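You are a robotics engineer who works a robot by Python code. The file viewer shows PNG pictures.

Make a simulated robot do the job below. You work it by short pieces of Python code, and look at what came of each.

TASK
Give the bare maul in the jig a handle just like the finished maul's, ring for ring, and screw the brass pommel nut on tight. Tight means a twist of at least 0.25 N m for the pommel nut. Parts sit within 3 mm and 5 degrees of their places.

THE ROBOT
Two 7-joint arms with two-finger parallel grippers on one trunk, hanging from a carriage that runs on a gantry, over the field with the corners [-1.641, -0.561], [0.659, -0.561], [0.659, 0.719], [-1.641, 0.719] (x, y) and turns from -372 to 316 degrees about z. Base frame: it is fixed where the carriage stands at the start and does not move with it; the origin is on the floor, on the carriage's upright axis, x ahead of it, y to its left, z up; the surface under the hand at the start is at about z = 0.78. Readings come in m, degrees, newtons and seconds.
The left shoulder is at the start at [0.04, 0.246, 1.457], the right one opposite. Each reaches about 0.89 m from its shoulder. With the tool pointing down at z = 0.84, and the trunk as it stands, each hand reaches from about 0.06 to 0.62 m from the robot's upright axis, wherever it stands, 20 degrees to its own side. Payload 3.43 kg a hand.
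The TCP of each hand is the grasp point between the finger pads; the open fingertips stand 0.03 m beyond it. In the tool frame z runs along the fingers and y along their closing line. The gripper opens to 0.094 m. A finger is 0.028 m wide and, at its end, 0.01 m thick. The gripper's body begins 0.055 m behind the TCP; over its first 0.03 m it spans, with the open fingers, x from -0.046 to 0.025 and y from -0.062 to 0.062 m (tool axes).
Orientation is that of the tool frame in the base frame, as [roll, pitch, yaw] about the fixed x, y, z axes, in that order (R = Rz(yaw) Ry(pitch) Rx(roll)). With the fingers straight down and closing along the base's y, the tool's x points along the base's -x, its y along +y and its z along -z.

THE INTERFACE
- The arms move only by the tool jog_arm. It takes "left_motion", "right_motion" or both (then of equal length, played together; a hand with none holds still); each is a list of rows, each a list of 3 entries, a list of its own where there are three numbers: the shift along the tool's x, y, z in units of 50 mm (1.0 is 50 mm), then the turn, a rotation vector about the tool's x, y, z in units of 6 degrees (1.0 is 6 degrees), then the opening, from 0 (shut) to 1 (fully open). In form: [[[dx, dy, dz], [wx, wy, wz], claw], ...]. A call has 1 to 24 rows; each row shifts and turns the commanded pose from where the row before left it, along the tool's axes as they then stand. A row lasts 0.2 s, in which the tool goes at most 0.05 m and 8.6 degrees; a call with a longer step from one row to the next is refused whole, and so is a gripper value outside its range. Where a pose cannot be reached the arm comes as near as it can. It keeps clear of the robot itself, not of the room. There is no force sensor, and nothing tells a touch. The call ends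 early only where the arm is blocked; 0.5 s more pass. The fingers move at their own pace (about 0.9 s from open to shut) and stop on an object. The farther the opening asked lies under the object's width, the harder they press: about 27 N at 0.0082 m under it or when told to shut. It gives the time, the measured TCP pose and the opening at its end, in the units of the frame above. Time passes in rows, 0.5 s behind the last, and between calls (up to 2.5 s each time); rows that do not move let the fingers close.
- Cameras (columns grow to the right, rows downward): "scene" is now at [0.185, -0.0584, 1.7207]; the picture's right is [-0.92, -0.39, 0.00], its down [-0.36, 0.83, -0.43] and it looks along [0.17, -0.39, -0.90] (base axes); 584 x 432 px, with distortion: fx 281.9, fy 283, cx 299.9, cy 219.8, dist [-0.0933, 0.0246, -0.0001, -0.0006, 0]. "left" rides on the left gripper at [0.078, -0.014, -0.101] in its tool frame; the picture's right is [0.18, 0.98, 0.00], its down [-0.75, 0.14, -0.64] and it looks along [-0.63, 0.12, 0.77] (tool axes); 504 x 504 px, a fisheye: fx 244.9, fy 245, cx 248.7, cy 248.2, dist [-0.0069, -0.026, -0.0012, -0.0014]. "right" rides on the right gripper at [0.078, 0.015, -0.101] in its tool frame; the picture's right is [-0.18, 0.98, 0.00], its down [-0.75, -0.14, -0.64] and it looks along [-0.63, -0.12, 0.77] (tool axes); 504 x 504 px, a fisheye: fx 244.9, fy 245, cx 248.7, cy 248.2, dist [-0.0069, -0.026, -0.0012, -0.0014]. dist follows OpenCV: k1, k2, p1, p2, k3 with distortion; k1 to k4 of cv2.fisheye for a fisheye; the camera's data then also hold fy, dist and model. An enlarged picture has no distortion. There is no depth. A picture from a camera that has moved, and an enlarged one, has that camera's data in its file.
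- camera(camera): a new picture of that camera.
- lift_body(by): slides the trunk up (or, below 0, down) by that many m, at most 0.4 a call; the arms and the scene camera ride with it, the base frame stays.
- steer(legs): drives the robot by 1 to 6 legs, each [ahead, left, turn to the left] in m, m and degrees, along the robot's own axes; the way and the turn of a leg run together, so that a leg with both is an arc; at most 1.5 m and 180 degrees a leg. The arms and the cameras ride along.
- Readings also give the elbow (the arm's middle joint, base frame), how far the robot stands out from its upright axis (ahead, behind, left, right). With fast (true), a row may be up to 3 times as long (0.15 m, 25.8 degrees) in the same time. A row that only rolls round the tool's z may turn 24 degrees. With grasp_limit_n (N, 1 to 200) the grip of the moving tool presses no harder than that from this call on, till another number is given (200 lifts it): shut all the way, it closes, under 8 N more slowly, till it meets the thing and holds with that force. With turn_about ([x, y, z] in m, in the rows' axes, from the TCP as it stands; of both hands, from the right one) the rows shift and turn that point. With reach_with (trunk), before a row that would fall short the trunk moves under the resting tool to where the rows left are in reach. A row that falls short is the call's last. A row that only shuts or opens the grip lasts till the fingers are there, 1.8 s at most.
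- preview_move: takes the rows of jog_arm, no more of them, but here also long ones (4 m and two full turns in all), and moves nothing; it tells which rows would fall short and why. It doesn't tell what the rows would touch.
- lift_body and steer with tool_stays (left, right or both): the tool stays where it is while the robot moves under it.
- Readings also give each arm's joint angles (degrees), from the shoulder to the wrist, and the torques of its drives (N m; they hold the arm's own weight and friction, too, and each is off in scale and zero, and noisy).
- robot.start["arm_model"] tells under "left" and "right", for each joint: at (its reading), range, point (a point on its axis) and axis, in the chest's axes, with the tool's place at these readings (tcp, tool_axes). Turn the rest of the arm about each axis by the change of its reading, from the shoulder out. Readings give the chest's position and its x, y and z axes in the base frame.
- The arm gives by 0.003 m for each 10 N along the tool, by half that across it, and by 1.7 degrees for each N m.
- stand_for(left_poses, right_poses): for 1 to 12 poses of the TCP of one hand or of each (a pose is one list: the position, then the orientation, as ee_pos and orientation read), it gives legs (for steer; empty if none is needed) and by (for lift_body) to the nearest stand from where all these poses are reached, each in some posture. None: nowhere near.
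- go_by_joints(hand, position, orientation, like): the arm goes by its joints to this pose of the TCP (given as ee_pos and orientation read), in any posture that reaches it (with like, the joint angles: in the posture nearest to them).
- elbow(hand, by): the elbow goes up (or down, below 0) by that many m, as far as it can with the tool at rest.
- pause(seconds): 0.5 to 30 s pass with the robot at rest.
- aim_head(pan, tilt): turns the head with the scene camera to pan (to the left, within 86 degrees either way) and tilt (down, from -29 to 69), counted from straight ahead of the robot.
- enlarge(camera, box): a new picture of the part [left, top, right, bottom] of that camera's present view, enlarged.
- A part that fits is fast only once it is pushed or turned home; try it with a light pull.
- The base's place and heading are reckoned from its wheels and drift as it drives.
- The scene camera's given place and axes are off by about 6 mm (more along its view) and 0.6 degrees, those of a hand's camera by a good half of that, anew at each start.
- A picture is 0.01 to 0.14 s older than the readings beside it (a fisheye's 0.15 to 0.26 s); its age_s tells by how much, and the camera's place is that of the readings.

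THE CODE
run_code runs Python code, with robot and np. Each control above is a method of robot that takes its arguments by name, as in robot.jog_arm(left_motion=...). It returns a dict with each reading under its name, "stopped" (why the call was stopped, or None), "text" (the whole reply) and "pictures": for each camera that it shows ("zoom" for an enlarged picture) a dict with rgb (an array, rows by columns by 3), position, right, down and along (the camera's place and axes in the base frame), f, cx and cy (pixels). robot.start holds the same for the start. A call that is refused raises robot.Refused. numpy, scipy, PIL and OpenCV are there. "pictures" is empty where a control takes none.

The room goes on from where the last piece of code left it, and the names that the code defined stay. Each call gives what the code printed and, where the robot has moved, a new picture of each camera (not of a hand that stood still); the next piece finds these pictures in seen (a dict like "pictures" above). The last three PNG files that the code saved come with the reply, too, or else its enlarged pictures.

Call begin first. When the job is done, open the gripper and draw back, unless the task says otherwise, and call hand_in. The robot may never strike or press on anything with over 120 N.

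Request:
begin()

```text
The code runs in /workdir/runs/start0.
t: 0.0
left_ee_pos: [0.5294, -0.0778, 1.1474]
left_orientation: [-180.0, 0.0, 180.0]
left_finger_gap: 0.094
left_joint angles: [39.0, -17.7, -37.1, 71.7, 26.8, -115.1, 14.7]
left_joint torques: [25.5, -6.16, 1.93, 8.16, -0.3, -0.17, 0.12]
left_elbow: [0.2554, 0.1259, 1.2219]
right_ee_pos: [0.3148, -0.4437, 1.152]
right_orientation: [179.9, 0.1, -180.0]
right_finger_gap: 0.0939
right_joint angles: [-10.7, 91.5, 2.2, 125.2, -82.2, -3.7, 125.1]
right_joint torques: [8.27, 15.02, 7.83, 0.76, 0.02, -0.03, 0.05]
right_elbow: [0.0735, -0.5835, 1.4612]
trunk travel left (down, up): [-0.61, 0.171]
robot x, y, heading: [0.0008, 0.0015, 0.3]
stands out: [0.577, 0.094, 0.318, 0.656]
chest position: [-0.0004, 0.0007, 1.4576]
chest axes: [[1.0, 0.0, 0.0], [0.0, 1.0, 0.0], [0.0, 0.0, 1.0]]
head pan, tilt: [-66.9, 64.7]
at 0 s; pictures: scene, right, left
```

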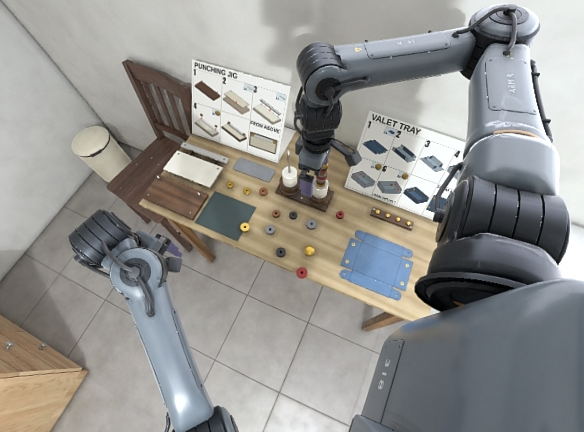

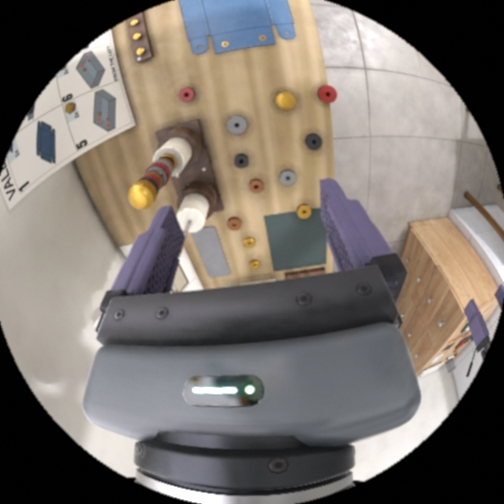

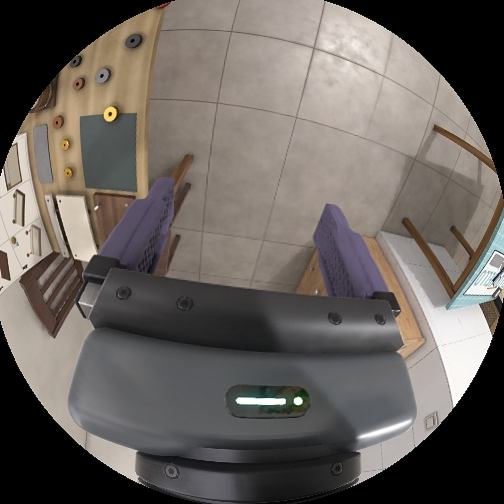

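```python
import json
print(robot.start.keys())
print(robot.start['arm_model'])
for k,v in robot.start['pictures'].items():
    print(k,{a:b for a,b in v.items() if a!='rgb'})
from PIL import Image
def save(p,name):
    Image.fromarray(np.asarray(p['rgb']).astype(np.uint8)).save(name)
r=robot.enlarge(camera='scene',box=[210,130,370,290]); save(r['pictures']['zoom'],'a.png')
print({a:b for a,b in r['pictures']['zoom'].items() if a!='rgb'}, r['pictures']['zoom']['rgb'].shape)
r=robot.enlarge(camera='right',box=[110,110,240,240]); save(r['pictures']['zoom'],'b.png')
r=robot.enlarge(camera='right',box=[160,70,360,280]); save(r['pictures']['zoom'],'c.png')
print(r['text'])
```

```text
dict_keys(['stopped', 'text', 't', 'left_ee_pos', 'left_orientation', 'left_finger_gap', 'left_joint angles', 'left_joint torques', 'left_elbow', 'right_ee_pos', 'right_orientation', 'right_finger_gap', 'right_joint angles', 'right_joint torques', 'right_elbow', 'trunk travel left (down, up)', 'robot x, y, heading', 'stands out', 'chest position', 'chest axes', 'head pan, tilt', 'pictures', 'arm_model'])
{'left': {'at': [38.96, -17.68, -37.13, 71.72, 26.78, -115.1, 14.74], 'range': [[-66.0, 170.0], [-23.0, 147.0], [-147.0, 147.0], [2.0, 144.0], [-84.0, 84.0], [-115.0, 115.0], [-172.0, 172.0]], 'point': [[0.04, 0.1732, 0.0], [0.04, 0.2462, 0.0], [0.1009, 0.2153, -0.0753], [0.2588, 0.1253, -0.2309], [0.4604, -0.0596, -0.1519], [0.5289, -0.0776, -0.1187], [0.5289, -0.0776, -0.1737]], 'axis': [[0.0, -1.0, 0.0], [0.7776, 0.0, 0.6288], [-0.5991, 0.3037, 0.7409], [-0.6216, -0.7597, -0.1912], [-0.4105, 0.108, 0.9054], [-0.2544, -0.9671, 0.0], [-0.0003, 0.0001, 1.0]], 'slides': [False, False, False, False, False, False, False], 'tcp': [0.5289, -0.0776, -0.3087], 'tool_axes': [[-1.0, -0.0001, -0.0003], [-0.0001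, 1.0, -0.0001], [0.0003, -0.0001, -1.0]]}, 'right': {'at': [-10.71, 91.5, 2.18, 125.16, -82.16, -3.7, 125.09], 'range': [[-66.0, 170.0], [-23.0, 147.0], [-147.0, 147.0], [2.0, 144.0], [-84.0, 84.0], [-115.0, 115.0], [-172.0, 172.0]], 'point': [[0.04, -0.1732, 0.0], [0.04, -0.2462, 0.0], [0.0405, -0.3478, 0.0026], [0.0726, -0.5848, 0.0041], [0.3185, -0.4472, -0.0365], [0.3157, -0.4431, -0.1145], [0.3156, -0.4431, -0.1695]], 'axis': [[0.0, -1.0, 0.0], [-0.9826, 0.0, 0.1859], [0.0049, -0.9997, 0.0258], [0.1484, 0.0262, 0.9886], [0.5735, -0.8167, -0.0644], [0.8184, 0.5747, -0.0001], [0.0, -0.0001, -1.0]], 'slides': [False, False, False, False, False, False, False], 'tcp': [0.3156, -0.4431, -0.3045], 'tool_axes': [[-1.0, 0.0002, 0.0], [0.0002, 1.0, -0.0001], [0.0, -0.0001, -1.0]]}}
scene {'position': array([ 0.185 , -0.0584,  1.7207]), 'right': array([-0.9195, -0.3931,  0.    ]), 'down': array([-0.3555,  0.8317, -0.4266]), 'along': array([ 0.1677, -0.3922, -0.9044]), 'f': 281.9, 'cx': 299.9, 'cy': 219.8, 'fy': 283.0, 'dist': array([-0.0933,  0.0246, -0.0001, -0.0006,  0.    ]), 'model': 'radial', 'age_s': 0.042}
right {'position': array([ 0.2367, -0.4286,  1.253 ]), 'right': array([1.84e-01, 9.83e-01, 4.00e-04]), 'down': array([ 0.7536, -0.1413,  0.642 ]), 'along': array([ 0.6311, -0.1178, -0.7667]), 'f': 244.9, 'cx': 248.7, 'cy': 248.2, 'fy': 245.0, 'dist': array([-0.0069, -0.026 , -0.0012, -0.0014]), 'model': 'fisheye', 'age_s': 0.23}
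left {'position': array([ 0.4504, -0.0921,  1.2486]), 'right': array([-0.1854,  0.9827, -0.0014]), 'down': array([0.7526, 0.1429, 0.6428]), 'along': array([ 0.6319,  0.1182, -0.766 ]), 'f': 244.9, 'cx': 248.7, 'cy': 248.2, 'fy': 245.0, 'dist': array([-0.0069, -0.026 , -0.0012, -0.0014]), 'model': 'fisheye', 'age_s': 0.25}
{'position': array([ 0.185 , -0.0584,  1.7207]), 'right': array([-0.9195, -0.3931,  0.    ]), 'down': array([-0.3555,  0.8317, -0.4266]), 'along': array([ 0.1677, -0.3922, -0.9044]), 'f': 759.2, 'cx': 319.2, 'cy': 245.1, 'age_s': 0.042} (436, 584, 3)
1.77 times; it has an f, cx and cy of its own
at 0 s; pictures: a.png, b.png, c.png
```

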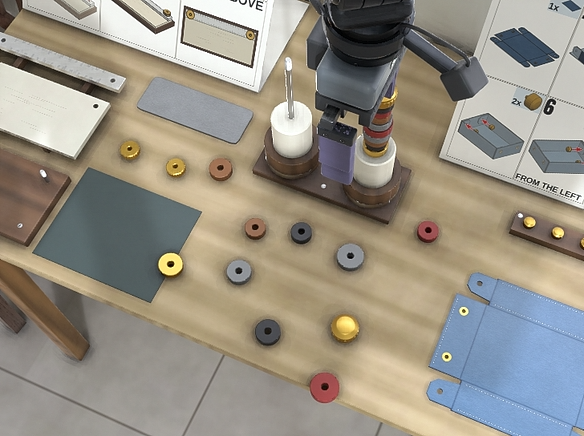

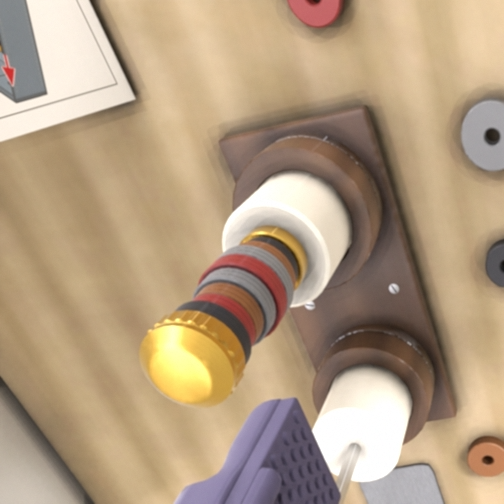

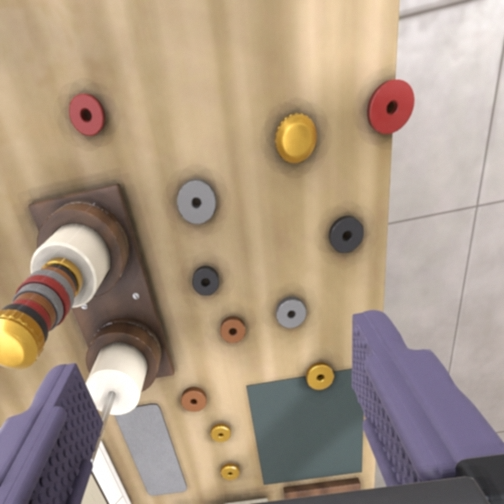

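```python
import cv2
from scipy.spatial.transform import Rotation as Rot
np.set_printoptions(precision=4,suppress=True,linewidth=150)
def ray(p,u,v):
    fx=p['f'];fy=p.get('fy',fx)
    K=np.array([[fx,0,p['cx']],[0,fy,p['cy']],[0,0,1.]])
    pt=np.array([[[u,v]]],float)
    m=p.get('model')
    if m=='fisheye':
        x=(u-p['cx'])/fx;y=(v-p['cy'])/fy;rd=np.hypot(x,y);k=p['dist'];th=rd
        for i in range(30):
            th=rd/(1+k[0]*th**2+k[1]*th**4+k[2]*th**6+k[3]*th**8)
        s=np.sin(th)/max(rd,1e-9)
        c=np.array([x*s,y*s,np.cos(th)])
    elif m=='radial':
        q=cv2.undistortPoints(pt,K,np.array(p['dist'],float))[0,0]; c=np.array([q[0],q[1],1])
    else:
        c=np.array([(u-p['cx'])/fx,(v-p['cy'])/fy,1])
    d=c[0]*np.array(p['right'])+c[1]*np.array(p['down'])+c[2]*np.array(p['along'])
    return np.array(p['position'],float),d/np.linalg.norm(d)
def onz(p,u,v,z):
    o,d=ray(p,u,v); return o+d*(z-o[2])/d[2]
def proj(p,X):
    X=np.atleast_2d(X)-np.array(p['position'])
    c=np.stack([X@np.array(p['right']),X@np.array(p['down']),X@np.array(p['along'])],1)
    fx=p['f'];fy=p.get('fy',fx);m=p.get('model')
    if m=='fisheye':
        r=np.hypot(c[:,0],c[:,1]);th=np.arctan2(r,c[:,2]);k=p['dist']
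        rd=th*(1+k[0]*th**2+k[1]*th**4+k[2]*th**6+k[3]*th**8)
        x=c[:,0]/np.maximum(r,1e-12)*rd;y=c[:,1]/np.maximum(r,1e-12)*rd
    elif m=='radial':
        x=c[:,0]/c[:,2];y=c[:,1]/c[:,2];k=p['dist'];r2=x*x+y*y;s=1+k[0]*r2+k[1]*r2**2+k[4]*r2**3
        x,y=x*s+2*k[2]*x*y+k[3]*(r2+2*x*x),y*s+k[2]*(r2+2*y*y)+2*k[3]*x*y
    else:
        x=c[:,0]/c[:,2];y=c[:,1]/c[:,2]
    return np.stack([x*fx+p['cx'],y*fy+p['cy']],1)
def tri(rays):
    A=np.zeros((3,3));b=np.zeros(3)
    for o,d in rays:
        M=np.eye(3)-np.outer(d,d);A+=M;b+=M@o
    X=np.linalg.solve(A,b)
    return X,[np.linalg.norm(np.cross(X-o,d)) for o,d in rays]
S=robot.start['pictures']['scene'];Rr=robot.start['pictures']['right'];Ll=robot.start['pictures']['left']
pts={'red_big':((302,273),(327,94)),'nut':((310,251),(286,100)),'black_big':((281,252),(313,141)),'grey_big':((311.5,225.5),(237,124)),'red_small':((340,215),(187,94)),'brass':((244.5,227),(304,211)),'brown2':((263,191),(234,223)),'tip':((289,151),(189,226))}
for k,(a,b) in pts.items():
    print(k,tri([ray(S,*a),ray(Rr,*b)]),onz(S,*a,0.79),onz(Rr,*b,0.79))
r=robot.enlarge(camera='right',box=[120,140,200,220]); save(r['pictures']['zoom'],'a.png')
r=robot.enlarge(camera='scene',box=[275,140,345,215]); save(r['pictures']['zoom'],'b.png')
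```

```text
red_big (array([ 0.2787, -0.2867,  0.7773]), [np.float64(0.003868420822008179), np.float64(0.0038684208220082362)]) [ 0.2736 -0.2836  0.79  ] [ 0.2814 -0.2904  0.79  ]
nut (array([ 0.2835, -0.3685,  0.7834]), [np.float64(0.004436844116022993), np.float64(0.004436844116023086)]) [ 0.2784 -0.366   0.79  ] [ 0.2872 -0.3693  0.79  ]
black_big (array([ 0.3738, -0.3258,  0.7833]), [np.float64(0.0029740601056455636), np.float64(0.0029740601056456794)]) [ 0.3695 -0.3231  0.79  ] [ 0.3748 -0.3276  0.79  ]
grey_big (array([ 0.3176, -0.4667,  0.7711]), [np.float64(0.005013679959538388), np.float64(0.0050136799595383655)]) [ 0.3101 -0.4576  0.79  ] [ 0.3193 -0.4659  0.79  ]
red_small (array([ 0.2344, -0.549 ,  0.7674]), [np.float64(0.004159775872905191), np.float64(0.004159775872905147)]) [ 0.2293 -0.5381  0.79  ] [ 0.2384 -0.5427  0.79  ]
brass (array([ 0.5319, -0.3576,  0.7905]), [np.float64(0.0015664623978594297), np.float64(0.001566462397859485)]) [ 0.5306 -0.3568  0.79  ] [ 0.5339 -0.3581  0.79  ]
brown2 (array([ 0.5357, -0.5179,  0.7923]), [np.float64(0.0008048762903534795), np.float64(0.0008048762903537537)]) [ 0.5359 -0.5184  0.79  ] [ 0.538  -0.5189  0.79  ]
tip (array([ 0.4269, -0.5609,  0.9913]), [np.float64(0.027613826808154992), np.float64(0.0276138268081549)]) [ 0.5227 -0.7333  0.79  ] [ 0.5254 -0.6247  0.79  ]
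at 0 s; pictures: a.png, b.png
```

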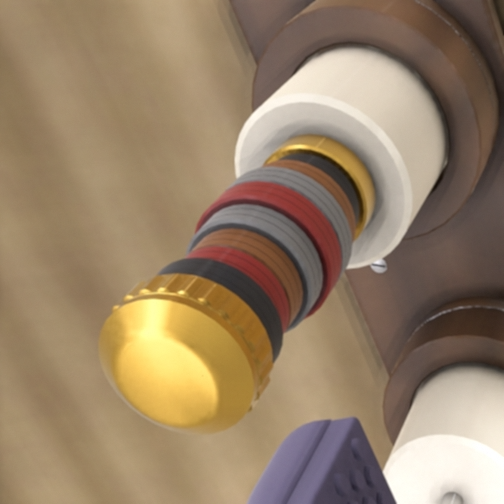

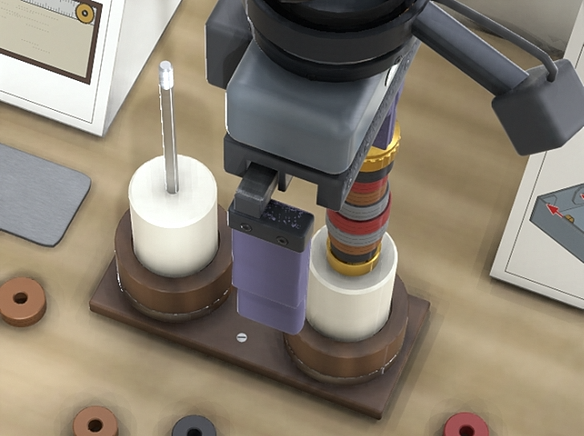

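```python
def show(r,keys=('t','stopped','left_ee_pos','left_orientation','left_finger_gap','right_ee_pos','right_orientation','right_finger_gap','robot x, y, heading')):
    print({k:r.get(k) for k in keys})
r=robot.steer(legs=[[0,0,-90],[0.03,0.42,0]])
print(r['text'])
r=robot.aim_head(pan=0,tilt=60)
print(r['text'])
```

```text
t: 6.7
left_ee_pos: [0.3492, -0.5603, 1.1473]
left_orientation: [-180.0, 0.1, 89.8]
left_finger_gap: 0.094
left_joint angles: [39.0, -17.7, -37.1, 71.7, 26.8, -115.1, 14.7]
left_joint torques: [25.7, -5.79, 2.07, 8.07, -0.27, -0.21, 0.09]
left_elbow: [0.5547, -0.2896, 1.2222]
right_ee_pos: [-0.0163, -0.3459, 1.1521]
right_orientation: [179.9, 0.0, 89.8]
right_finger_gap: 0.0939
right_joint angles: [-10.7, 91.5, 2.2, 125.2, -82.2, -3.7, 125.1]
right_joint torques: [8.53, 14.7, 7.82, 0.66, 0.13, 0.0, 0.07]
right_elbow: [-0.1575, -0.1021, 1.4604]
trunk travel left (down, up): [-0.61, 0.171]
robot x, y, heading: [0.4295, -0.0362, -90.2]
stands out: [0.577, 0.094, 0.318, 0.656]
chest position: [0.4285, -0.0318, 1.457]
chest axes: [[-0.0028, -1.0, 0.0], [1.0, -0.0028, 0.0002], [-0.0002, 0.0, 1.0]]
head pan, tilt: [-66.9, 64.7]
t: 8.5
left_ee_pos: [0.3495, -0.5603, 1.1473]
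left_orientation: [-180.0, 0.1, 89.8]
left_finger_gap: 0.094
left_joint angles: [39.0, -17.7, -37.1, 71.7, 26.8, -115.1, 14.7]
left_joint torques: [25.58, -6.23, 1.96, 8.22, -0.36, -0.17, 0.09]
left_elbow: [0.5547, -0.2896, 1.2222]
right_ee_pos: [-0.0161, -0.3459, 1.1522]
right_orientation: [179.9, 0.0, 89.8]
right_finger_gap: 0.0939
right_joint angles: [-10.7, 91.5, 2.2, 125.2, -82.2, -3.7, 125.1]
right_joint torques: [8.05, 14.56, 7.84, 0.31, 0.08, -0.09, 0.09]
right_elbow: [-0.1575, -0.1021, 1.4604]
trunk travel left (down, up): [-0.61, 0.171]
robot x, y, heading: [0.43, -0.0362, -90.2]
stands out: [0.577, 0.094, 0.318, 0.656]
chest position: [0.4289, -0.0318, 1.457]
chest axes: [[-0.0029, -1.0, 0.0], [1.0, -0.0029, 0.0], [0.0, 0.0, 1.0]]
head pan, tilt: [0.1, 59.9]
at 8 s; pictures: scene, right, left
```

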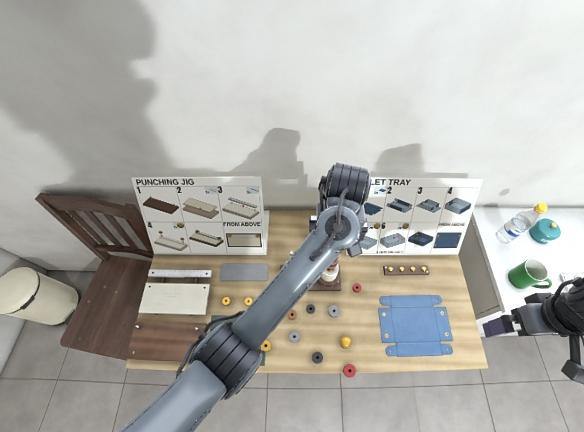

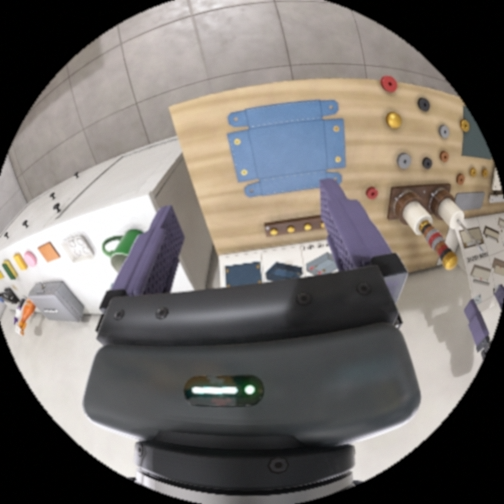

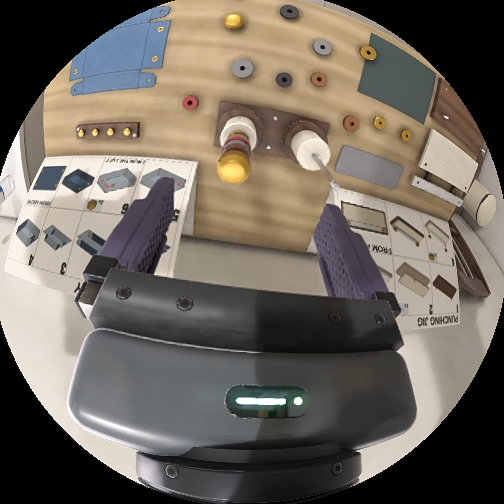

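```python
ST={'r':r}
def upd(r):
    if 'left_ee_pos' in r: ST['r']=r
    return r
def pose(h,r=None):
    r=r or ST['r']
    return np.array(r[h+'_ee_pos'],float),Rot.from_euler('xyz',r[h+'_orientation'],degrees=True)
def Rdown(yaw,tilt=0):
    # yaw = heading of tool x (camera side); tilt>0 leans the fingers away from the camera side
    return Rot.from_euler('xyz',[180,0,yaw],degrees=True)*Rot.from_euler('y',-tilt,degrees=True)
def rows_to(p0,R0,p1,R1,g,step=0.03,astep=6,n=None):
    rv=(R0.inv()*R1).as_rotvec()
    if n is None:
        n=int(max(1,np.ceil(np.linalg.norm(p1-p0)/step),np.ceil(np.degrees(np.linalg.norm(rv))/astep)))
    rows=[];Rc=R0
    for i in range(n):
        d=Rc.inv().apply((p1-p0)/n)
        rows.append([(d/0.05).tolist(),(np.degrees(rv/n)/6).tolist(),float(g)])
        Rc=Rc*Rot.from_rotvec(rv/n)
    return rows
G={'left':1.0,'right':1.0}
def plan(h,wps,g=None,step=0.03,astep=6):
    g=G[h] if g is None else g
    p,Rc=pose(h);rows=[]
    for (p1,R1) in wps:
        p1=np.array(p if p1 is None else p1,float);R1=Rc if R1 is None else R1
        rows+=rows_to(p,Rc,p1,R1,g,step,astep);p,Rc=p1,R1
    return rows
def prev(h,wps):
    rows=plan(h,wps,step=0.2,astep=30)
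    print(robot.preview_move(**{h+'_motion':rows})['text'])
def run(h,rows,**kw):
    for i in range(0,len(rows),24):
        r=upd(robot.jog_arm(**{h+'_motion':rows[i:i+24]},**kw))
        if r['stopped']: print('STOPPED',r['stopped'],r['text']);break
    G[h]=rows[-1][2]
    return r
def move(h,p=None,R=None,g=None,step=0.03,astep=6,quiet=False,**kw):
    r=run(h,plan(h,[(p,R)],g,step,astep),**kw)
    if not quiet: st(h)
    return r
def st(h):
    r=ST['r'];print(h,'t',r['t'],r[h+'_ee_pos'],r[h+'_orientation'],'gap',r[h+'_finger_gap'],'q',r[h+'_joint angles'],'tq',r[h+'_joint torques'])
print(Rdown(90,35).as_matrix())
S,Rr,Ll=seen['scene'],seen['right'],seen['left']
print('nut top',tri([ray(Ll,233,170),ray(Rr,451,262)]))
print('tang tip',tri([ray(Ll,335,186),ray(Rr,473,254)]))
print('red small',tri([ray(Ll,190,102),ray(Rr,372,192),ray(S,357,287)]))
print('grey big',tri([ray(Ll,243,68),ray(Rr,404,161),ray(S,334,311)]))
z=robot.enlarge(camera='left',box=[200,90,350,210]); save(z['pictures']['zoom'],'a.png')
prev('left',[([0.40,-0.48,1.10],None),([0.40,-0.48,0.98],Rdown(90,35))])
prev('right',[([0.1,-0.5,1.10],Rdown(135,20)),([0.22,-0.56,0.98],Rdown(160,40))])
```

```text
[[ 0.      1.     -0.    ]
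 [ 0.8192 -0.     -0.5736]
 [-0.5736  0.     -0.8192]]
nut top (array([ 0.3363, -0.5816,  1.0024]), [np.float64(0.0016004699793143082), np.float64(0.001600469979314354)])
tang tip (array([ 0.4582, -0.5963,  0.977 ]), [np.float64(0.010732074827491818), np.float64(0.010732074827491972)])
red small (array([ 0.2343, -0.5411,  0.7854]), [np.float64(0.0015380092017852863), np.float64(0.0020058545367890395), np.float64(0.002309608061106782)])
grey big (array([ 0.3178, -0.4635,  0.7857]), [np.float64(0.0026297715242689095), np.float64(0.0011413308684409392), np.float64(0.002614694737810899)])
left hand would fall short: row 1 (row 1: the arm would meet the robot's body; short by 0.098 m and 0.0 degrees; another posture of the arm reaches the last pose; with reach_with the robot looks for a place from which the rows are in reach)
right hand would fall short: row 3, 4 (row 3: joint 1, 2 at its end (1 is at the shoulder); short by 0.012 m and 2.0 degrees; another posture of the arm reaches the last pose; with reach_with the robot looks for a place from which the rows are in reach)
at 8 s; pictures: scene, a.png
```

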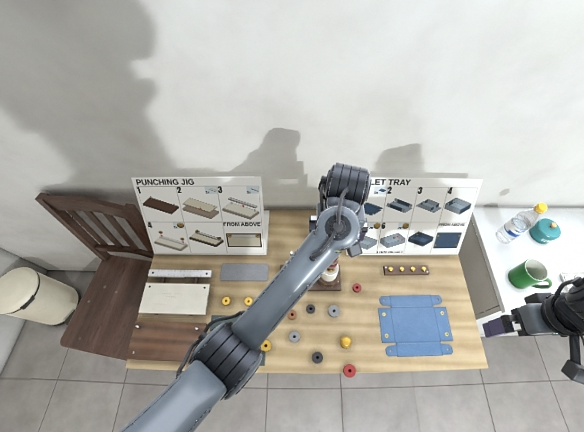

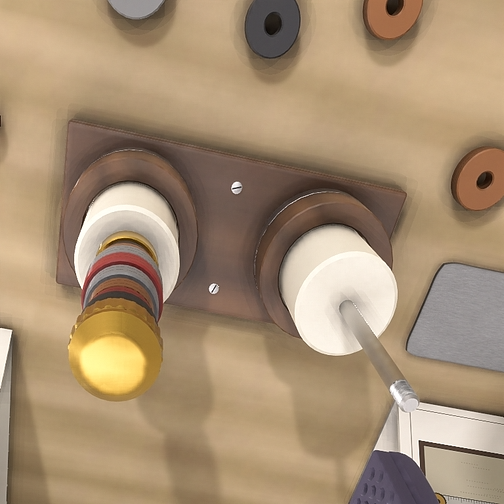

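```python
AM=robot.start['arm_model']
from scipy.optimize import least_squares
def fk_chest(h,q):
    m=AM[h];R=np.eye(3);t=np.zeros(3);pts=[]
    for i in range(7):
        a=np.array(m['axis'][i]);a=a/np.linalg.norm(a);c=np.array(m['point'][i])
        pts.append(R@c+t)
        Ri=Rot.from_rotvec(a*np.radians(q[i]-m['at'][i])).as_matrix()
        t=t+R@(c-Ri@c);R=R@Ri
    return R@np.array(m['tcp'])+t,R@np.array(m['tool_axes']).T,np.array(pts)
def chest(r=None):
    r=r or ST['r'];return np.array(r['chest position']),np.array(r['chest axes']).T
def fk(h,q,dc=np.zeros(3)):
    c,A=chest();p,R,pts=fk_chest(h,q);return c+dc+A@p,A@R,pts@A.T+c+dc
for h in('left','right'):
    p,R,pts=fk(h,ST['r'][h+'_joint angles']);print(p,Rot.from_matrix(R).as_euler('xyz',degrees=True));print(pts)
def ik(h,p,R,q0,dc=np.zeros(3),w=0.002):
    rg=np.array(AM[h]['range']);mid=rg.mean(1);half=(rg[:,1]-rg[:,0])/2
    def f(q):
        a,B,_=fk(h,q,dc)
        return np.r_[(a-p)*10,Rot.from_matrix(B@R.as_matrix().T).as_rotvec(),w*((q-mid)/half)**3*5]
    s=least_squares(f,np.clip(q0,rg[:,0]+.1,rg[:,1]-.1),bounds=(rg[:,0],rg[:,1]),x_scale=50)
    return s.x,np.linalg.norm(s.fun[:6])
def iks(h,p,R,n=12,dc=np.zeros(3),pr=True):
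    rg=np.array(AM[h]['range']);out=[];rs=np.random.RandomState(0)
    for i in range(n):
        q,e=ik(h,np.array(p),R,rs.uniform(rg[:,0],rg[:,1]),dc)
        if e<0.01 and not any(np.abs(q-o).max()<8 for o in out): out.append(q)
    if pr:
        for q in out: print('   ',q.round(0),'margin',np.minimum(q-rg[:,0],rg[:,1]-q).min().round(0),'elbow',fk(h,q,dc)[2][3].round(2))
    return out
for h in('left','right'):
  for p,R in [([0.45,-0.58,1.02],Rdown(90)),([0.45,-0.58,1.02],Rdown(-90)),([0.45,-0.58,1.02],Rdown(0)),([0.45,-0.58,1.02],Rdown(180)),([0.40,-0.48,0.98],Rdown(90,35)),([0.35,-0.4,0.81],Rdown(90))]:
    print(h,p,R.as_euler('xyz',degrees=True).round(0));iks(h,p,R,8)
```

```text
[ 0.3497 -0.5607  1.1486] [-179.965     0.0307   89.8312]
[[ 0.602  -0.0723  1.457 ]
 [ 0.675  -0.0725  1.457 ]
 [ 0.6439 -0.1334  1.3818]
 [ 0.5534 -0.2911  1.2263]
 [ 0.3679 -0.4922  1.3054]
 [ 0.3498 -0.5606  1.3386]
 [ 0.3498 -0.5607  1.2836]]
[-0.015  -0.346   1.1527] [-179.9773   -0.0037   89.855 ]
[[ 0.2556 -0.0713  1.457 ]
 [ 0.1826 -0.0711  1.457 ]
 [ 0.081  -0.0713  1.4596]
 [-0.1561 -0.1027  1.4611]
 [-0.019  -0.3489  1.4207]
 [-0.015  -0.3461  1.3427]
 [-0.015  -0.346   1.2877]]
left [0.45, -0.58, 1.02] [180.   0.  90.]
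    [  78.    2. -105.   55.  -71.   -1.  145.] margin 13.0 elbow [ 0.65 -0.4   1.38]
    [  28.  -11.  -26.   70.   19. -100.    9.] margin 12.0 elbow [ 0.6  -0.25  1.18]
left [0.45, -0.58, 1.02] [180.   0. -90.]
    [  82.    0. -114.   58.  -66.    6.  -30.] margin 18.0 elbow [ 0.65 -0.41  1.4 ]
    [  34.  -13.  -34.   60.   61. -100.  155.] margin 10.0 elbow [ 0.58 -0.28  1.2 ]
    [  30.  -14.   -9.   65.  -44. -100. -121.] margin 9.0 elbow [ 0.59 -0.26  1.19]
left [0.45, -0.58, 1.02] [180.   0.   0.]
    [  82.    0. -114.   58.  -66.    6.   60.] margin 18.0 elbow [ 0.65 -0.41  1.4 ]
    [  28.  -11.  -25.   70.   14. -100.  -77.] margin 12.0 elbow [ 0.6  -0.25  1.18]
left [0.45, -0.58, 1.02] [180.   0. 180.]
    [  84.   -0. -117.   59.  -64.    8. -118.] margin 20.0 elbow [ 0.65 -0.41  1.41]
    [  29.  -11.  -28.   68.   29. -100.   91.] margin 12.0 elbow [ 0.6  -0.26  1.18]
    [  42.  -12.   -7.   47.  -84.  -94. -172.] margin 0.0 elbow [ 0.6  -0.32  1.23]
left [0.4, -0.48, 0.98] [180.  35.  90.]
    [  82.   -6. -129.   90.  -57.  -43. -171.] margin 1.0 elbow [ 0.61 -0.4   1.39]
    [ 26.  14. -76.  94.  26. -78.  51.] margin 37.0 elbow [ 0.73 -0.23  1.16]
left [0.35, -0.4, 0.81] [180.   0.  90.]
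    [ 23.  -7. -54.  50. -36. -65.  87.] margin 16.0 elbow [ 0.61 -0.22  1.16]
right [0.45, -0.58, 1.02] [180.   0.  90.]
    [  76.   -7. -103.   44.  -73.   -2.  142.] margin 11.0 elbow [ 0.25 -0.39  1.37]
    [ 30. -15. -25.  64.   4. -98.  24.] margin 8.0 elbow [ 0.28 -0.26  1.19]
right [0.45, -0.58, 1.02] [180.   0. -90.]
    [  81.   -8. -114.   48.  -67.    8.  -31.] margin 15.0 elbow [ 0.26 -0.4   1.39]
    [ 36. -20. -32.  52.  59. -95. 157.] margin 3.0 elbow [ 0.31 -0.28  1.22]
    [  36.  -16.  -13.   55.  -51.  -96. -109.] margin 7.0 elbow [ 0.28 -0.29  1.21]
right [0.45, -0.58, 1.02] [180.   0.   0.]
    [  82.   -8. -117.   49.  -65.   11. -119.] margin 15.0 elbow [ 0.26 -0.4   1.4 ]
    [ 31. -15. -29.  63.  23. -98.  99.] margin 8.0 elbow [ 0.29 -0.26  1.2 ]
right [0.45, -0.58, 1.02] [180.   0. 180.]
    [  81.   -8. -113.   48.  -67.    8.   59.] margin 15.0 elbow [ 0.26 -0.4   1.39]
    [ 30. -15. -24.  64.   1. -98. -63.] margin 8.0 elbow [ 0.28 -0.26  1.19]
right [0.4, -0.48, 0.98] [180.  35.  90.]
    [  86.    0. -134.   98.  -51.  -45. -172.] margin 0.0 elbow [ 0.2  -0.41  1.41]
    [ 19.  19. -68. 100.  31. -75.  39.] margin 40.0 elbow [ 0.1  -0.19  1.15]
right [0.35, -0.4, 0.81] [180.   0.  90.]
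    [ 11.  10. -38.  72. -44. -69.  79.] margin 33.0 elbow [ 0.14 -0.16  1.13]
at 8 s; pictures: none, as the robot has not moved
```

```python
work=[[0.45,-0.58,1.07],[0.45,-0.58,0.93],[0.234,-0.54,0.81],[0.28,-0.287,0.81],[0.53,-0.357,0.81],[0.535,-0.518,0.81],[0.28,-0.29,1.05]]
rg=np.array(AM['right']['range'])
for dc in ([0.15,0,0],[0.15,-0.05,0.05],[0.2,-0.08,0.08],[0.2,-0.05,0.05],[0.2,-0.1,0.12],[0.22,-0.05,0.1]):
    print(dc)
    for p in work:
        q,e=ik('right',np.array(p),Rdown(90),np.array([20,10,-40,70,0,-80,40.]),np.array(dc))
        print('    ',p,q.round(0),round(e,3),np.minimum(q-rg[:,0],rg[:,1]-q).min().round(0))
    q,e=ik('left',np.array([0.56,-0.58,1.0]),Rdown(0,40),np.array([20,10,-40,70,0,-80,0.]),np.array(dc))
    print('   L',q.round(0),round(e,3))
```

```text
[0.15, 0, 0]
     [0.45, -0.58, 1.07] [  26.   -2.  -21.   84.   22. -111.   -1.] 0.0 4.0
     [0.45, -0.58, 0.93] [ 29.  -1. -10.  58. -50. -84.  59.] 0.0 22.0
     [0.234, -0.54, 0.81] [ 26.  17. -10.  41. -41. -58.  38.] 0.0 39.0
     [0.28, -0.287, 0.81] [  2.  49. -50.  94. -46. -44.  96.] 0.0 38.0
     [0.53, -0.357, 0.81] [  7.  10. -43.  77. -41. -71.  82.] 0.0 33.0
     [0.535, -0.518, 0.81] [ 32.  -3. -40.  37. -37. -59.  69.] 0.0 20.0
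     [0.28, -0.29, 1.05] [ -27.   16.   -4.  137.   34. -112.  -22.] 0.0 3.0
   L [ 62.  18. -86.  62. -47.  11.  38.] 0.0
[0.15, -0.05, 0.05]
     [0.45, -0.58, 1.07] [  17.    0.  -23.   90.   24. -107.   -1.] 0.0 8.0
     [0.45, -0.58, 0.93] [ 22.   3. -17.  62. -50. -78.  64.] 0.0 26.0
     [0.234, -0.54, 0.81] [ 21.  19. -16.  40. -38. -50.  40.] 0.0 38.0
     [0.28, -0.287, 0.81] [ -4.  47. -52.  89. -32. -42.  86.] 0.0 52.0
     [0.53, -0.357, 0.81] [  7.  14. -56.  73. -31. -62.  83.] 0.0 37.0
     [0.535, -0.518, 0.81] [ 27.  -2. -46.  36. -31. -53.  69.] 0.0 21.0
     [0.28, -0.29, 1.05] [ -37.   13.   -6.  135.   46. -100.  -32.] 0.0 9.0
   L [ 52.  20. -82.  67. -45.   3.  33.] 0.0
[0.2, -0.08, 0.08]
     [0.45, -0.58, 1.07] [   9.    3.  -18.   95.   25. -104.   -7.] 0.0 11.0
     [0.45, -0.58, 0.93] [ 16.   8. -15.  66. -49. -74.  61.] 0.0 31.0
     [0.234, -0.54, 0.81] [ 18.  17.  -3.  35. -27. -49.  19.] 0.0 33.0
     [0.28, -0.287, 0.81] [ -5.  50. -57.  82. -25. -33.  82.] 0.0 59.0
     [0.53, -0.357, 0.81] [  4.  19. -57.  73. -25. -57.  79.] 0.0 42.0
     [0.535, -0.518, 0.81] [ 24.   5. -50.  41. -33. -48.  72.] 0.0 28.0
     [0.28, -0.29, 1.05] [  8.  82. -61. 130. -50. -38. 121.] 0.0 14.0
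   L [ 47.  14. -79.  64. -43.  -2.  30.] 0.0
[0.2, -0.05, 0.05]
     [0.45, -0.58, 1.07] [  15.    3.  -17.   93.   23. -108.   -6.] 0.0 7.0
     [0.45, -0.58, 0.93] [ 19.   5. -10.  65. -49. -80.  56.] 0.0 28.0
     [0.234, -0.54, 0.81] [ 21.  19.  -5.  36. -32. -53.  24.] 0.0 34.0
     [0.28, -0.287, 0.81] [ -3.  52. -53.  87. -32. -36.  86.] 0.0 52.0
     [0.53, -0.357, 0.81] [  5.  19. -51.  77. -33. -61.  82.] 0.0 42.0
     [0.535, -0.518, 0.81] [ 26.   5. -47.  43. -37. -52.  73.] 0.0 28.0
     [0.28, -0.29, 1.05] [ 26.  82. -71. 132. -59. -34. 129.] 0.0 12.0
   L [ 53.  13. -82.  62. -45.   2.  34.] 0.0
[0.2, -0.1, 0.12]
     [0.45, -0.58, 1.07] [  5.   2. -18.  93.  28. -99. -10.] 0.0 16.0
     [0.45, -0.58, 0.93] [ 18.  13. -27.  61. -47. -64.  67.] 0.0 36.0
     [0.234, -0.54, 0.81] [ 23.  10.  18.  19.  -2. -44. -19.] 0.0 17.0
     [0.28, -0.287, 0.81] [ -5.  44. -58.  73. -19. -29.  76.] 0.0 61.0
     [0.53, -0.357, 0.81] [  4.  16. -61.  64. -18. -50.  75.] 0.0 39.0
     [0.535, -0.518, 0.81] [ 21.  -2. -42.  29. -18. -44.  52.] 0.0 21.0
     [0.28, -0.29, 1.05] [ -0.  79. -60. 125. -40. -41. 112.] 0.0 19.0
   L [ 42.  12. -77.  59. -42.  -3.  24.] 0.0
[0.22, -0.05, 0.1]
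     [0.45, -0.58, 1.07] [  13.    1.  -14.   86.   27. -100.  -13.] 0.0 15.0
     [0.45, -0.58, 0.93] [ 25.  11. -23.  52. -48. -64.  62.] 0.0 34.0
     [0.234, -0.54, 0.81] [ 31.  12.  19.  10.  -0. -39. -22.] 0.095 8.0
     [0.28, -0.287, 0.81] [ -3.  46. -52.  73. -27. -30.  76.] 0.0 57.0
     [0.53, -0.357, 0.81] [  7.  18. -56.  65. -26. -51.  77.] 0.0 41.0
     [0.535, -0.518, 0.81] [ 25.  -4. -27.  24. -11. -47.  35.] 0.0 19.0
     [0.28, -0.29, 1.05] [ 11.  80. -61. 123. -50. -34. 117.] 0.0 21.0
   L [ 50.   5. -82.  47. -42.   5.  27.] 0.0
at 8 s; pictures: none, as the robot has not moved
```

```python
upd(robot.lift_body(by=0.09))
r=upd(robot.steer(legs=[[0.09,0.17,0]]));show(r)
print(r['chest position'])
print('left');iks('left',[0.70,-0.50,1.2],Rdown(45,10))
print('left obs');iks('left',[0.58,-0.56,1.0],Rdown(10,40))
print('right');iks('right',[0.3,-0.45,1.15],Rdown(90,0))
```

```text
{'t': 11.9, 'stopped': None, 'left_ee_pos': [0.5148, -0.6501, 1.237], 'left_orientation': [180.0, 0.0, 89.4], 'left_finger_gap': 0.094, 'right_ee_pos': [0.1515, -0.4334, 1.2415], 'right_orientation': [179.9, 0.0, 89.6], 'right_finger_gap': 0.0939, 'robot x, y, heading': [0.5977, -0.1235, -90.6]}
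[0.596, -0.1217, 1.5466]
left
    [  95.   33. -113.  124.  -63.  -15.  133.] margin 20.0 elbow [ 1.   -0.46  1.56]
left obs
    [ 35.  25. -70.  79. -39. -13.  32.] margin 45.0 elbow [ 0.96 -0.36  1.29]
right
    [  84.   63. -111.  126.  -70.  -17.  150.] margin 14.0 elbow [ 0.06 -0.33  1.52]
at 12 s; pictures: scene, right, left
```

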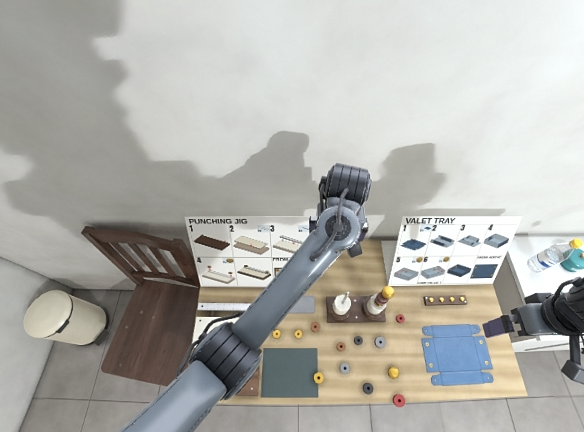

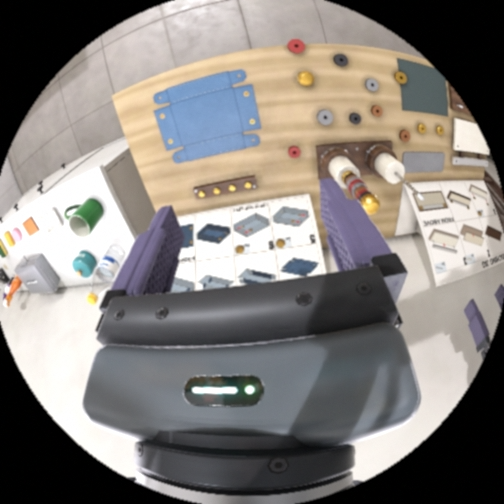

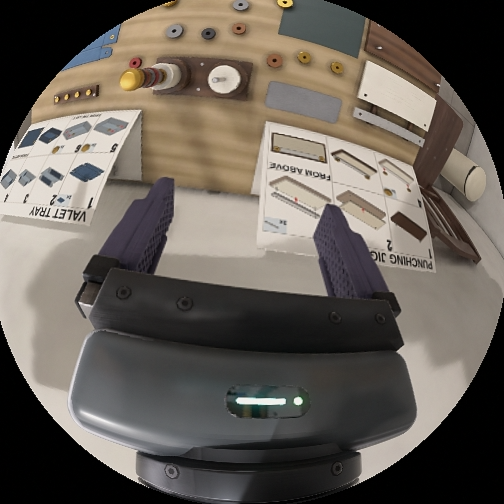

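```python
def gj(h,p,R,q0):
    q,e=ik(h,np.array(p),R,np.array(q0,float));print('like',q.round(0),e)
    r=upd(robot.go_by_joints(hand=h,position=list(map(float,p)),orientation=R.as_euler('xyz',degrees=True).tolist(),like=q.tolist()));st(h);print(r['stopped'])
    return r
gj('left',[0.64,-0.52,1.13],Rdown(30,40),[35,25,-70,79,-39,-13,32])
gj('right',[0.25,-0.45,1.10],Rdown(90,20),[10,20,-40,100,20,-80,20])
```

```text
like [ 31.  44. -63. 117. -41. -33.  61.] 1.2685608001274667e-05
left t 15.0 [0.6409, -0.5202, 1.1305] [179.9, 40.0, 30.1] gap 0.094 q [29.7, 43.7, -61.6, 117.1, -41.3, -34.2, 60.4] tq [17.77, 3.5, 7.58, 6.25, 1.26, 0.1, 0.17]
None
like [-15. -12.  14. 126.  58. -88. -76.] 0.0002975284950354536
Traceback (most recent call last):
  File "code8", line 6, in <module>
    gj('right',[0.25,-0.45,1.10],Rdown(90,20),[10,20,-40,100,20,-80,20])
    ~~^^^^^^^^^^^^^^^^^^^^^^^^^^^^^^^^^^^^^^^^^^^^^^^^^^^^^^^^^^^^^^^^^^
  File "code8", line 3, in gj
    r=upd(robot.go_by_joints(hand=h,position=list(map(float,p)),orientation=R.as_euler('xyz',degrees=True).tolist(),like=q.tolist()));st(h);print(r['stopped'])
          ~~~~~~~~~~~~~~~~~~^^^^^^^^^^^^^^^^^^^^^^^^^^^^^^^^^^^^^^^^^^^^^^^^^^^^^^^^^^^^^^^^^^^^^^^^^^^^^^^^^^^^^^^^^^^^^^^^^^^^^^^^
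Refused: it found no way there; nothing moved
at 15 s; pictures: scene, left
```

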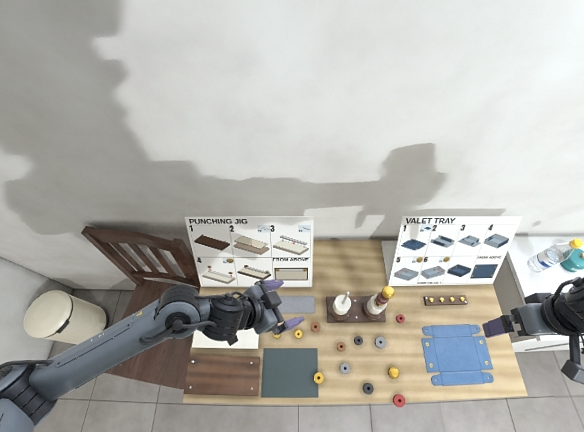

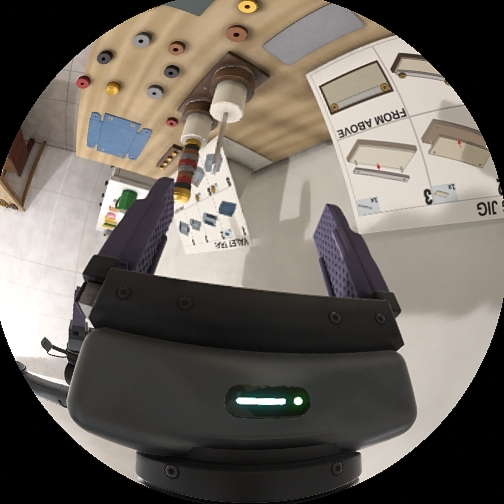

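```python
for p,R in [([0.22,-0.42,1.05],Rdown(90,0)),([0.3,-0.40,0.95],Rdown(90,0)),([0.45,-0.58,1.05],Rdown(90,0)),([0.45,-0.58,1.05],Rdown(135,0))]:
    print(p);iks('right',p,R,10)
prev('right',[([0.22,-0.42,1.05],Rdown(90,0)),([0.3,-0.40,0.95],Rdown(90,0)),([0.3,-0.40,0.82],Rdown(90,0)),([0.4,-0.45,1.05],Rdown(90,0)),([0.45,-0.58,1.05],Rdown(90,0))])
prev('left',[([0.48,-0.47,1.1],Rdown(75,40)),([0.43,-0.47,0.99],Rdown(80,45))])
```

```text
[0.22, -0.42, 1.05]
    [ -18.    4.   11.  115.   39. -101.  -48.] margin 14.0 elbow [ 0.32 -0.09  1.21]
    [ 42.  73. -81. 113. -59. -26. 121.] margin 25.0 elbow [ 0.04 -0.25  1.45]
    [ 94.  -7. 147. 115.  35. -17. 172.] margin 0.0 elbow [ 0.37 -0.5   1.55]
[0.3, -0.4, 0.95]
    [-21.   4.  14. 102. -50. -79.  37.] margin 27.0 elbow [ 0.32 -0.07  1.22]
    [ 20.  56. -66. 102. -54. -40. 114.] margin 30.0 elbow [ 0.09 -0.24  1.35]
[0.45, -0.58, 1.05]
    [  70.   27. -102.   85.  -67.  -16.  146.] margin 17.0 elbow [ 0.22 -0.45  1.43]
    [   8.    1.  -22.   92.   27. -100.   -5.] margin 15.0 elbow [ 0.35 -0.24  1.21]
[0.45, -0.58, 1.05]
    [  74.   26. -108.   86.  -63.  -13.  104.] margin 21.0 elbow [ 0.23 -0.46  1.45]
    [   8.    1.  -22.   92.   26. -100.  -50.] margin 15.0 elbow [ 0.35 -0.24  1.21]
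right hand would fall short: row 2, 3, 4, 5, 6, 7 (row 2: joint 1 at its end (1 is at the shoulder); short by 0.032 m and 0.0 degrees; another posture of the arm reaches the last pose; with reach_with the robot looks for a place from which the rows are in reach)
every row is in reach
at 15 s; pictures: scene
```

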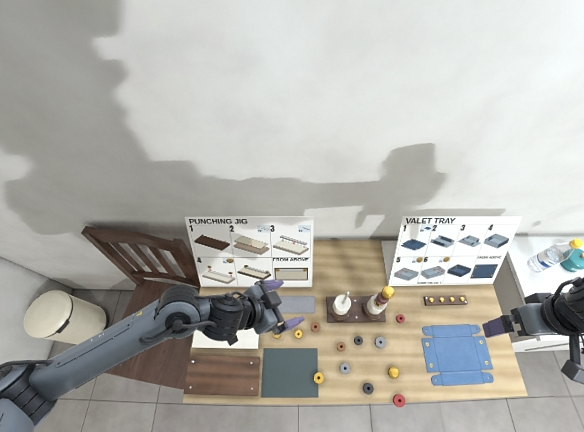

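```python
gj('right',[0.2,-0.42,1.12],Rdown(120,0),[42,73,-81,113,-59,-26,100])
move('left',[0.48,-0.47,1.1],Rdown(70,40))
move('left',[0.44,-0.47,0.99],Rdown(70,45))
pl=robot.camera(camera='left')['pictures']['left']
print(proj(pl,[[0.336,-0.58,1.0],[0.336,-0.58,0.87],[0.45,-0.58,0.98]]))
```

```text
like [ 57.  81. -87. 121. -66. -19.  96.] 9.56502840783065e-05
right t 18.1 [0.1993, -0.4216, 1.1194] [179.9, -0.1, 119.8] gap 0.0939 q [57.7, 80.6, -87.8, 121.2, -66.5, -19.2, 96.2] tq [8.6, 7.5, 6.95, 3.09, -0.08, 0.03, 0.09]
None
left t 20.0 [0.4808, -0.4689, 1.1003] [-179.9, 39.9, 69.8] gap 0.094 q [38.0, 11.6, -99.3, 104.0, 22.4, -79.3, 61.0] tq [15.49, -2.45, 6.89, 7.71, 0.74, 0.19, 0.08]
left t 21.4 [0.4377, -0.4695, 0.9884] [179.7, 44.9, 70.0] gap 0.094 q [35.0, -0.4, -110.6, 75.8, 28.0, -63.4, 68.9] tq [14.7, -4.78, 6.11, 6.56, 1.21, -0.01, 0.09]
[[177.9709 258.5195]
 [198.2926 148.7471]
 [287.5406 251.3553]]
at 21 s; pictures: scene, right, left
```

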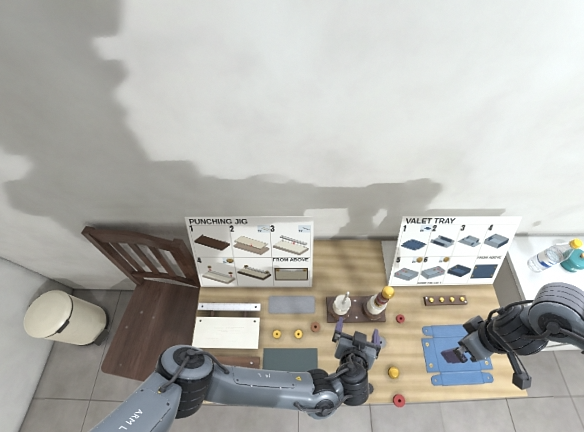

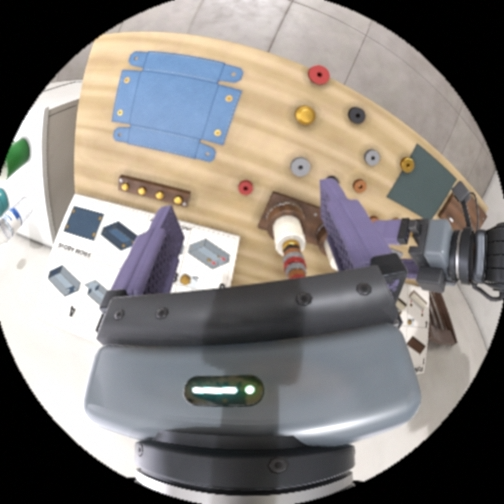

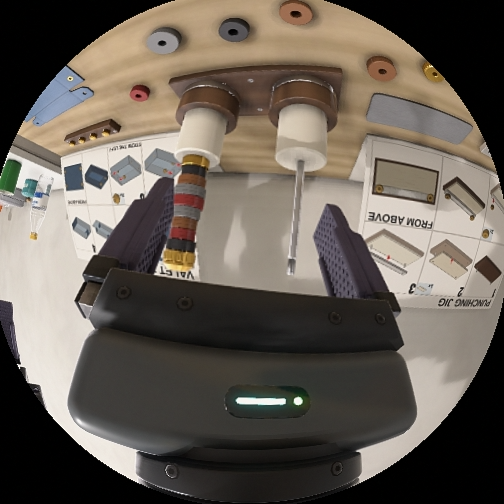

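```python
move('left',[0.42,-0.48,1.01],Rdown(72,47))
PICS={}
def box_around(p,X,half):
    u,v=proj(p,X)[0];return [float(u-half),float(v-half),float(u+half),float(v+half)]
def zoom(cam,X,half=42,name=None):
    p=robot.camera(camera=cam)['pictures'][cam]
    b=box_around(p,X,half);H,W=p['rgb'].shape[:2]
    b=[max(0,b[0]),max(0,b[1]),min(W,b[2]),min(H,b[3])]
    z=robot.enlarge(camera=cam,box=[int(round(x)) for x in b])['pictures']['zoom']
    if name: PICS[name]=z
    return z
def plane_view(p,C,ex,ey,w,h,res):
    # resample picture on plane through C; ex to the right, ey up; returns image
    C=np.array(C,float);ex=np.array(ex,float);ey=np.array(ey,float)
    a=(np.arange(int(round(w/res)))+0.5)*res-w/2;b=h/2-(np.arange(int(round(h/res)))+0.5)*res
    A,B=np.meshgrid(a,b);X=C+A[...,None]*ex+B[...,None]*ey
    uv=proj(p,X.reshape(-1,3)).reshape(A.shape+(2,)).astype(np.float32)
    return cv2.remap(np.ascontiguousarray(p['rgb']).astype(np.uint8),uv[...,0],uv[...,1],cv2.INTER_CUBIC)
def side_view(p,C,w=0.08,h=0.16,res=0.0002,grid=True):
    d=np.array(C)-p['position'];d[2]=0;d/=np.linalg.norm(d);ex=np.cross(d,[0,0,1])
    im=plane_view(p,C,ex,[0,0,1],w,h,res)
    if grid:
        for zz in np.arange(np.ceil((C[2]-h/2)*100),(C[2]+h/2)*100):
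            v=int(round((C[2]+h/2-zz/100)/res-0.5));cv2.line(im,(0,v),(12,v),(0,0,255),1);cv2.putText(im,'%.2f'%(zz/100),(14,v+4),0,0.35,(0,0,255),1)
        u=im.shape[1]//2;cv2.line(im,(u,0),(u,15),(0,0,255),1);cv2.line(im,(u,im.shape[0]-15),(u,im.shape[0]),(0,0,255),1)
    return im
def sv(im,name): Image.fromarray(im).save(name)
z1=zoom('left',[0.336,-0.58,0.94],70,'fin1');z2=zoom('left',[0.45,-0.58,0.94],70,'bare1')
print({a:b for a,b in z1.items() if a!='rgb'})
sv(np.hstack([side_view(z1,[0.336,-0.58,0.94]),side_view(z2,[0.45,-0.58,0.94])]),'a.png')
```

```text
left t 22.2 [0.4213, -0.4824, 1.0092] [-179.7, 47.0, 72.1] gap 0.094 q [36.4, -3.0, -110.7, 75.0, 30.5, -65.8, 68.4] tq [15.72, -5.59, 5.89, 6.13, 1.46, 0.13, 0.16]
{'position': array([ 0.4469, -0.3574,  1.0218]), 'right': array([ 0.9731, -0.1853, -0.1369]), 'down': array([ 0.1227, -0.0863,  0.9886]), 'along': array([-0.195 , -0.9789, -0.0613]), 'f': 684.2, 'cx': 444.6, 'cy': 509.9, 'age_s': 0.243}
at 22 s; pictures: scene, left, a.png
```

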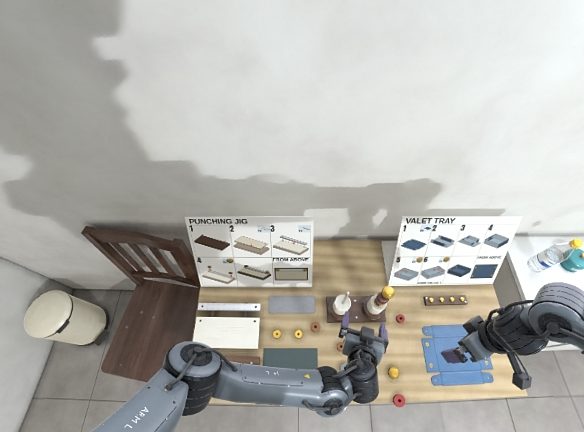

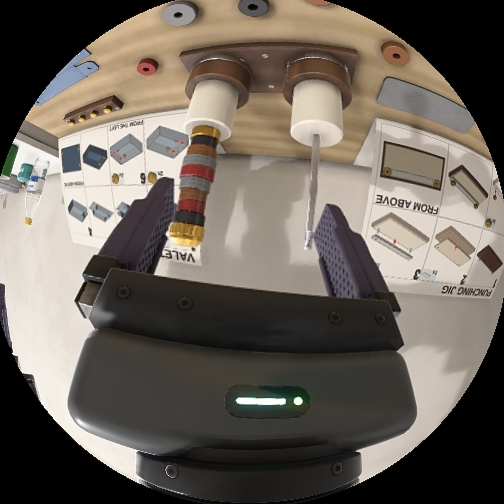

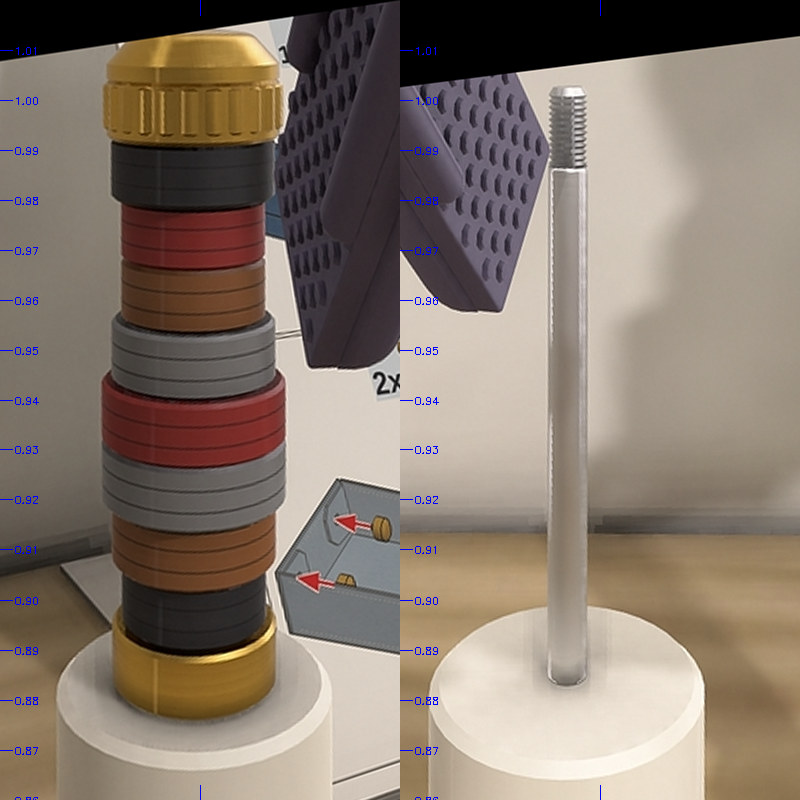

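```python
move('left',[0.50,-0.45,1.05],Rdown(55,45))
move('left',[0.66,-0.52,1.05],Rdown(20,45))
VR=[]
def snap(h,lst=None):
    r=robot.camera(camera=h);p=r['pictures'][h];p=dict(p);p['tcp'],p['R']=pose(h,r if h+'_ee_pos' in r else None)
    if lst is not None: lst.append(p)
    return p
prev('right',[([0.36,-0.46,1.0],Rdown(120,0))])
move('right',[0.30,-0.42,1.08],Rdown(120,-15))
move('right',[0.36,-0.45,0.98],Rdown(120,-15))
p=snap('right',VR);print(p['tcp'],p['R'].inv().apply(p['position']-p['tcp']))
sv(plane_view(p,[0.4,-0.43,0.792],[-1,0,0],[0,-1,0],0.45,0.4,0.0005),'a.png')
```

```text
left t 23.5 [0.5008, -0.4495, 1.0525] [-179.9, 45.4, 55.1] gap 0.094 q [44.3, 16.9, -114.2, 103.2, 25.1, -61.4, 62.3] tq [15.72, -1.53, 7.03, 6.49, 1.23, 0.07, 0.16]
left t 25.3 [0.6586, -0.5186, 1.0488] [-179.9, 44.6, 20.4] gap 0.094 q [61.0, 44.1, -114.4, 104.0, -5.8, -10.8, 58.1] tq [20.35, 3.08, 7.81, 4.24, 1.51, 0.2, 0.1]
every row is in reach
right t 26.6 [0.3005, -0.4182, 1.0814] [-179.8, -15.1, 120.0] gap 0.0939 q [66.2, 52.4, -101.3, 112.5, -80.9, -17.6, 121.1] tq [13.84, 2.72, 6.39, 3.58, -0.31, 0.17, 0.04]
right t 28.0 [0.3624, -0.4506, 0.9777] [-180.0, -15.0, 120.1] gap 0.0939 q [62.7, 33.8, -110.8, 89.9, -67.6, -16.1, 117.1] tq [15.78, 1.83, 5.42, 2.9, -0.43, 0.07, 0.04]
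[ 0.3624 -0.4506  0.9777] [ 0.0778  0.0123 -0.0997]
at 28 s; pictures: scene, right, left, a.png
```

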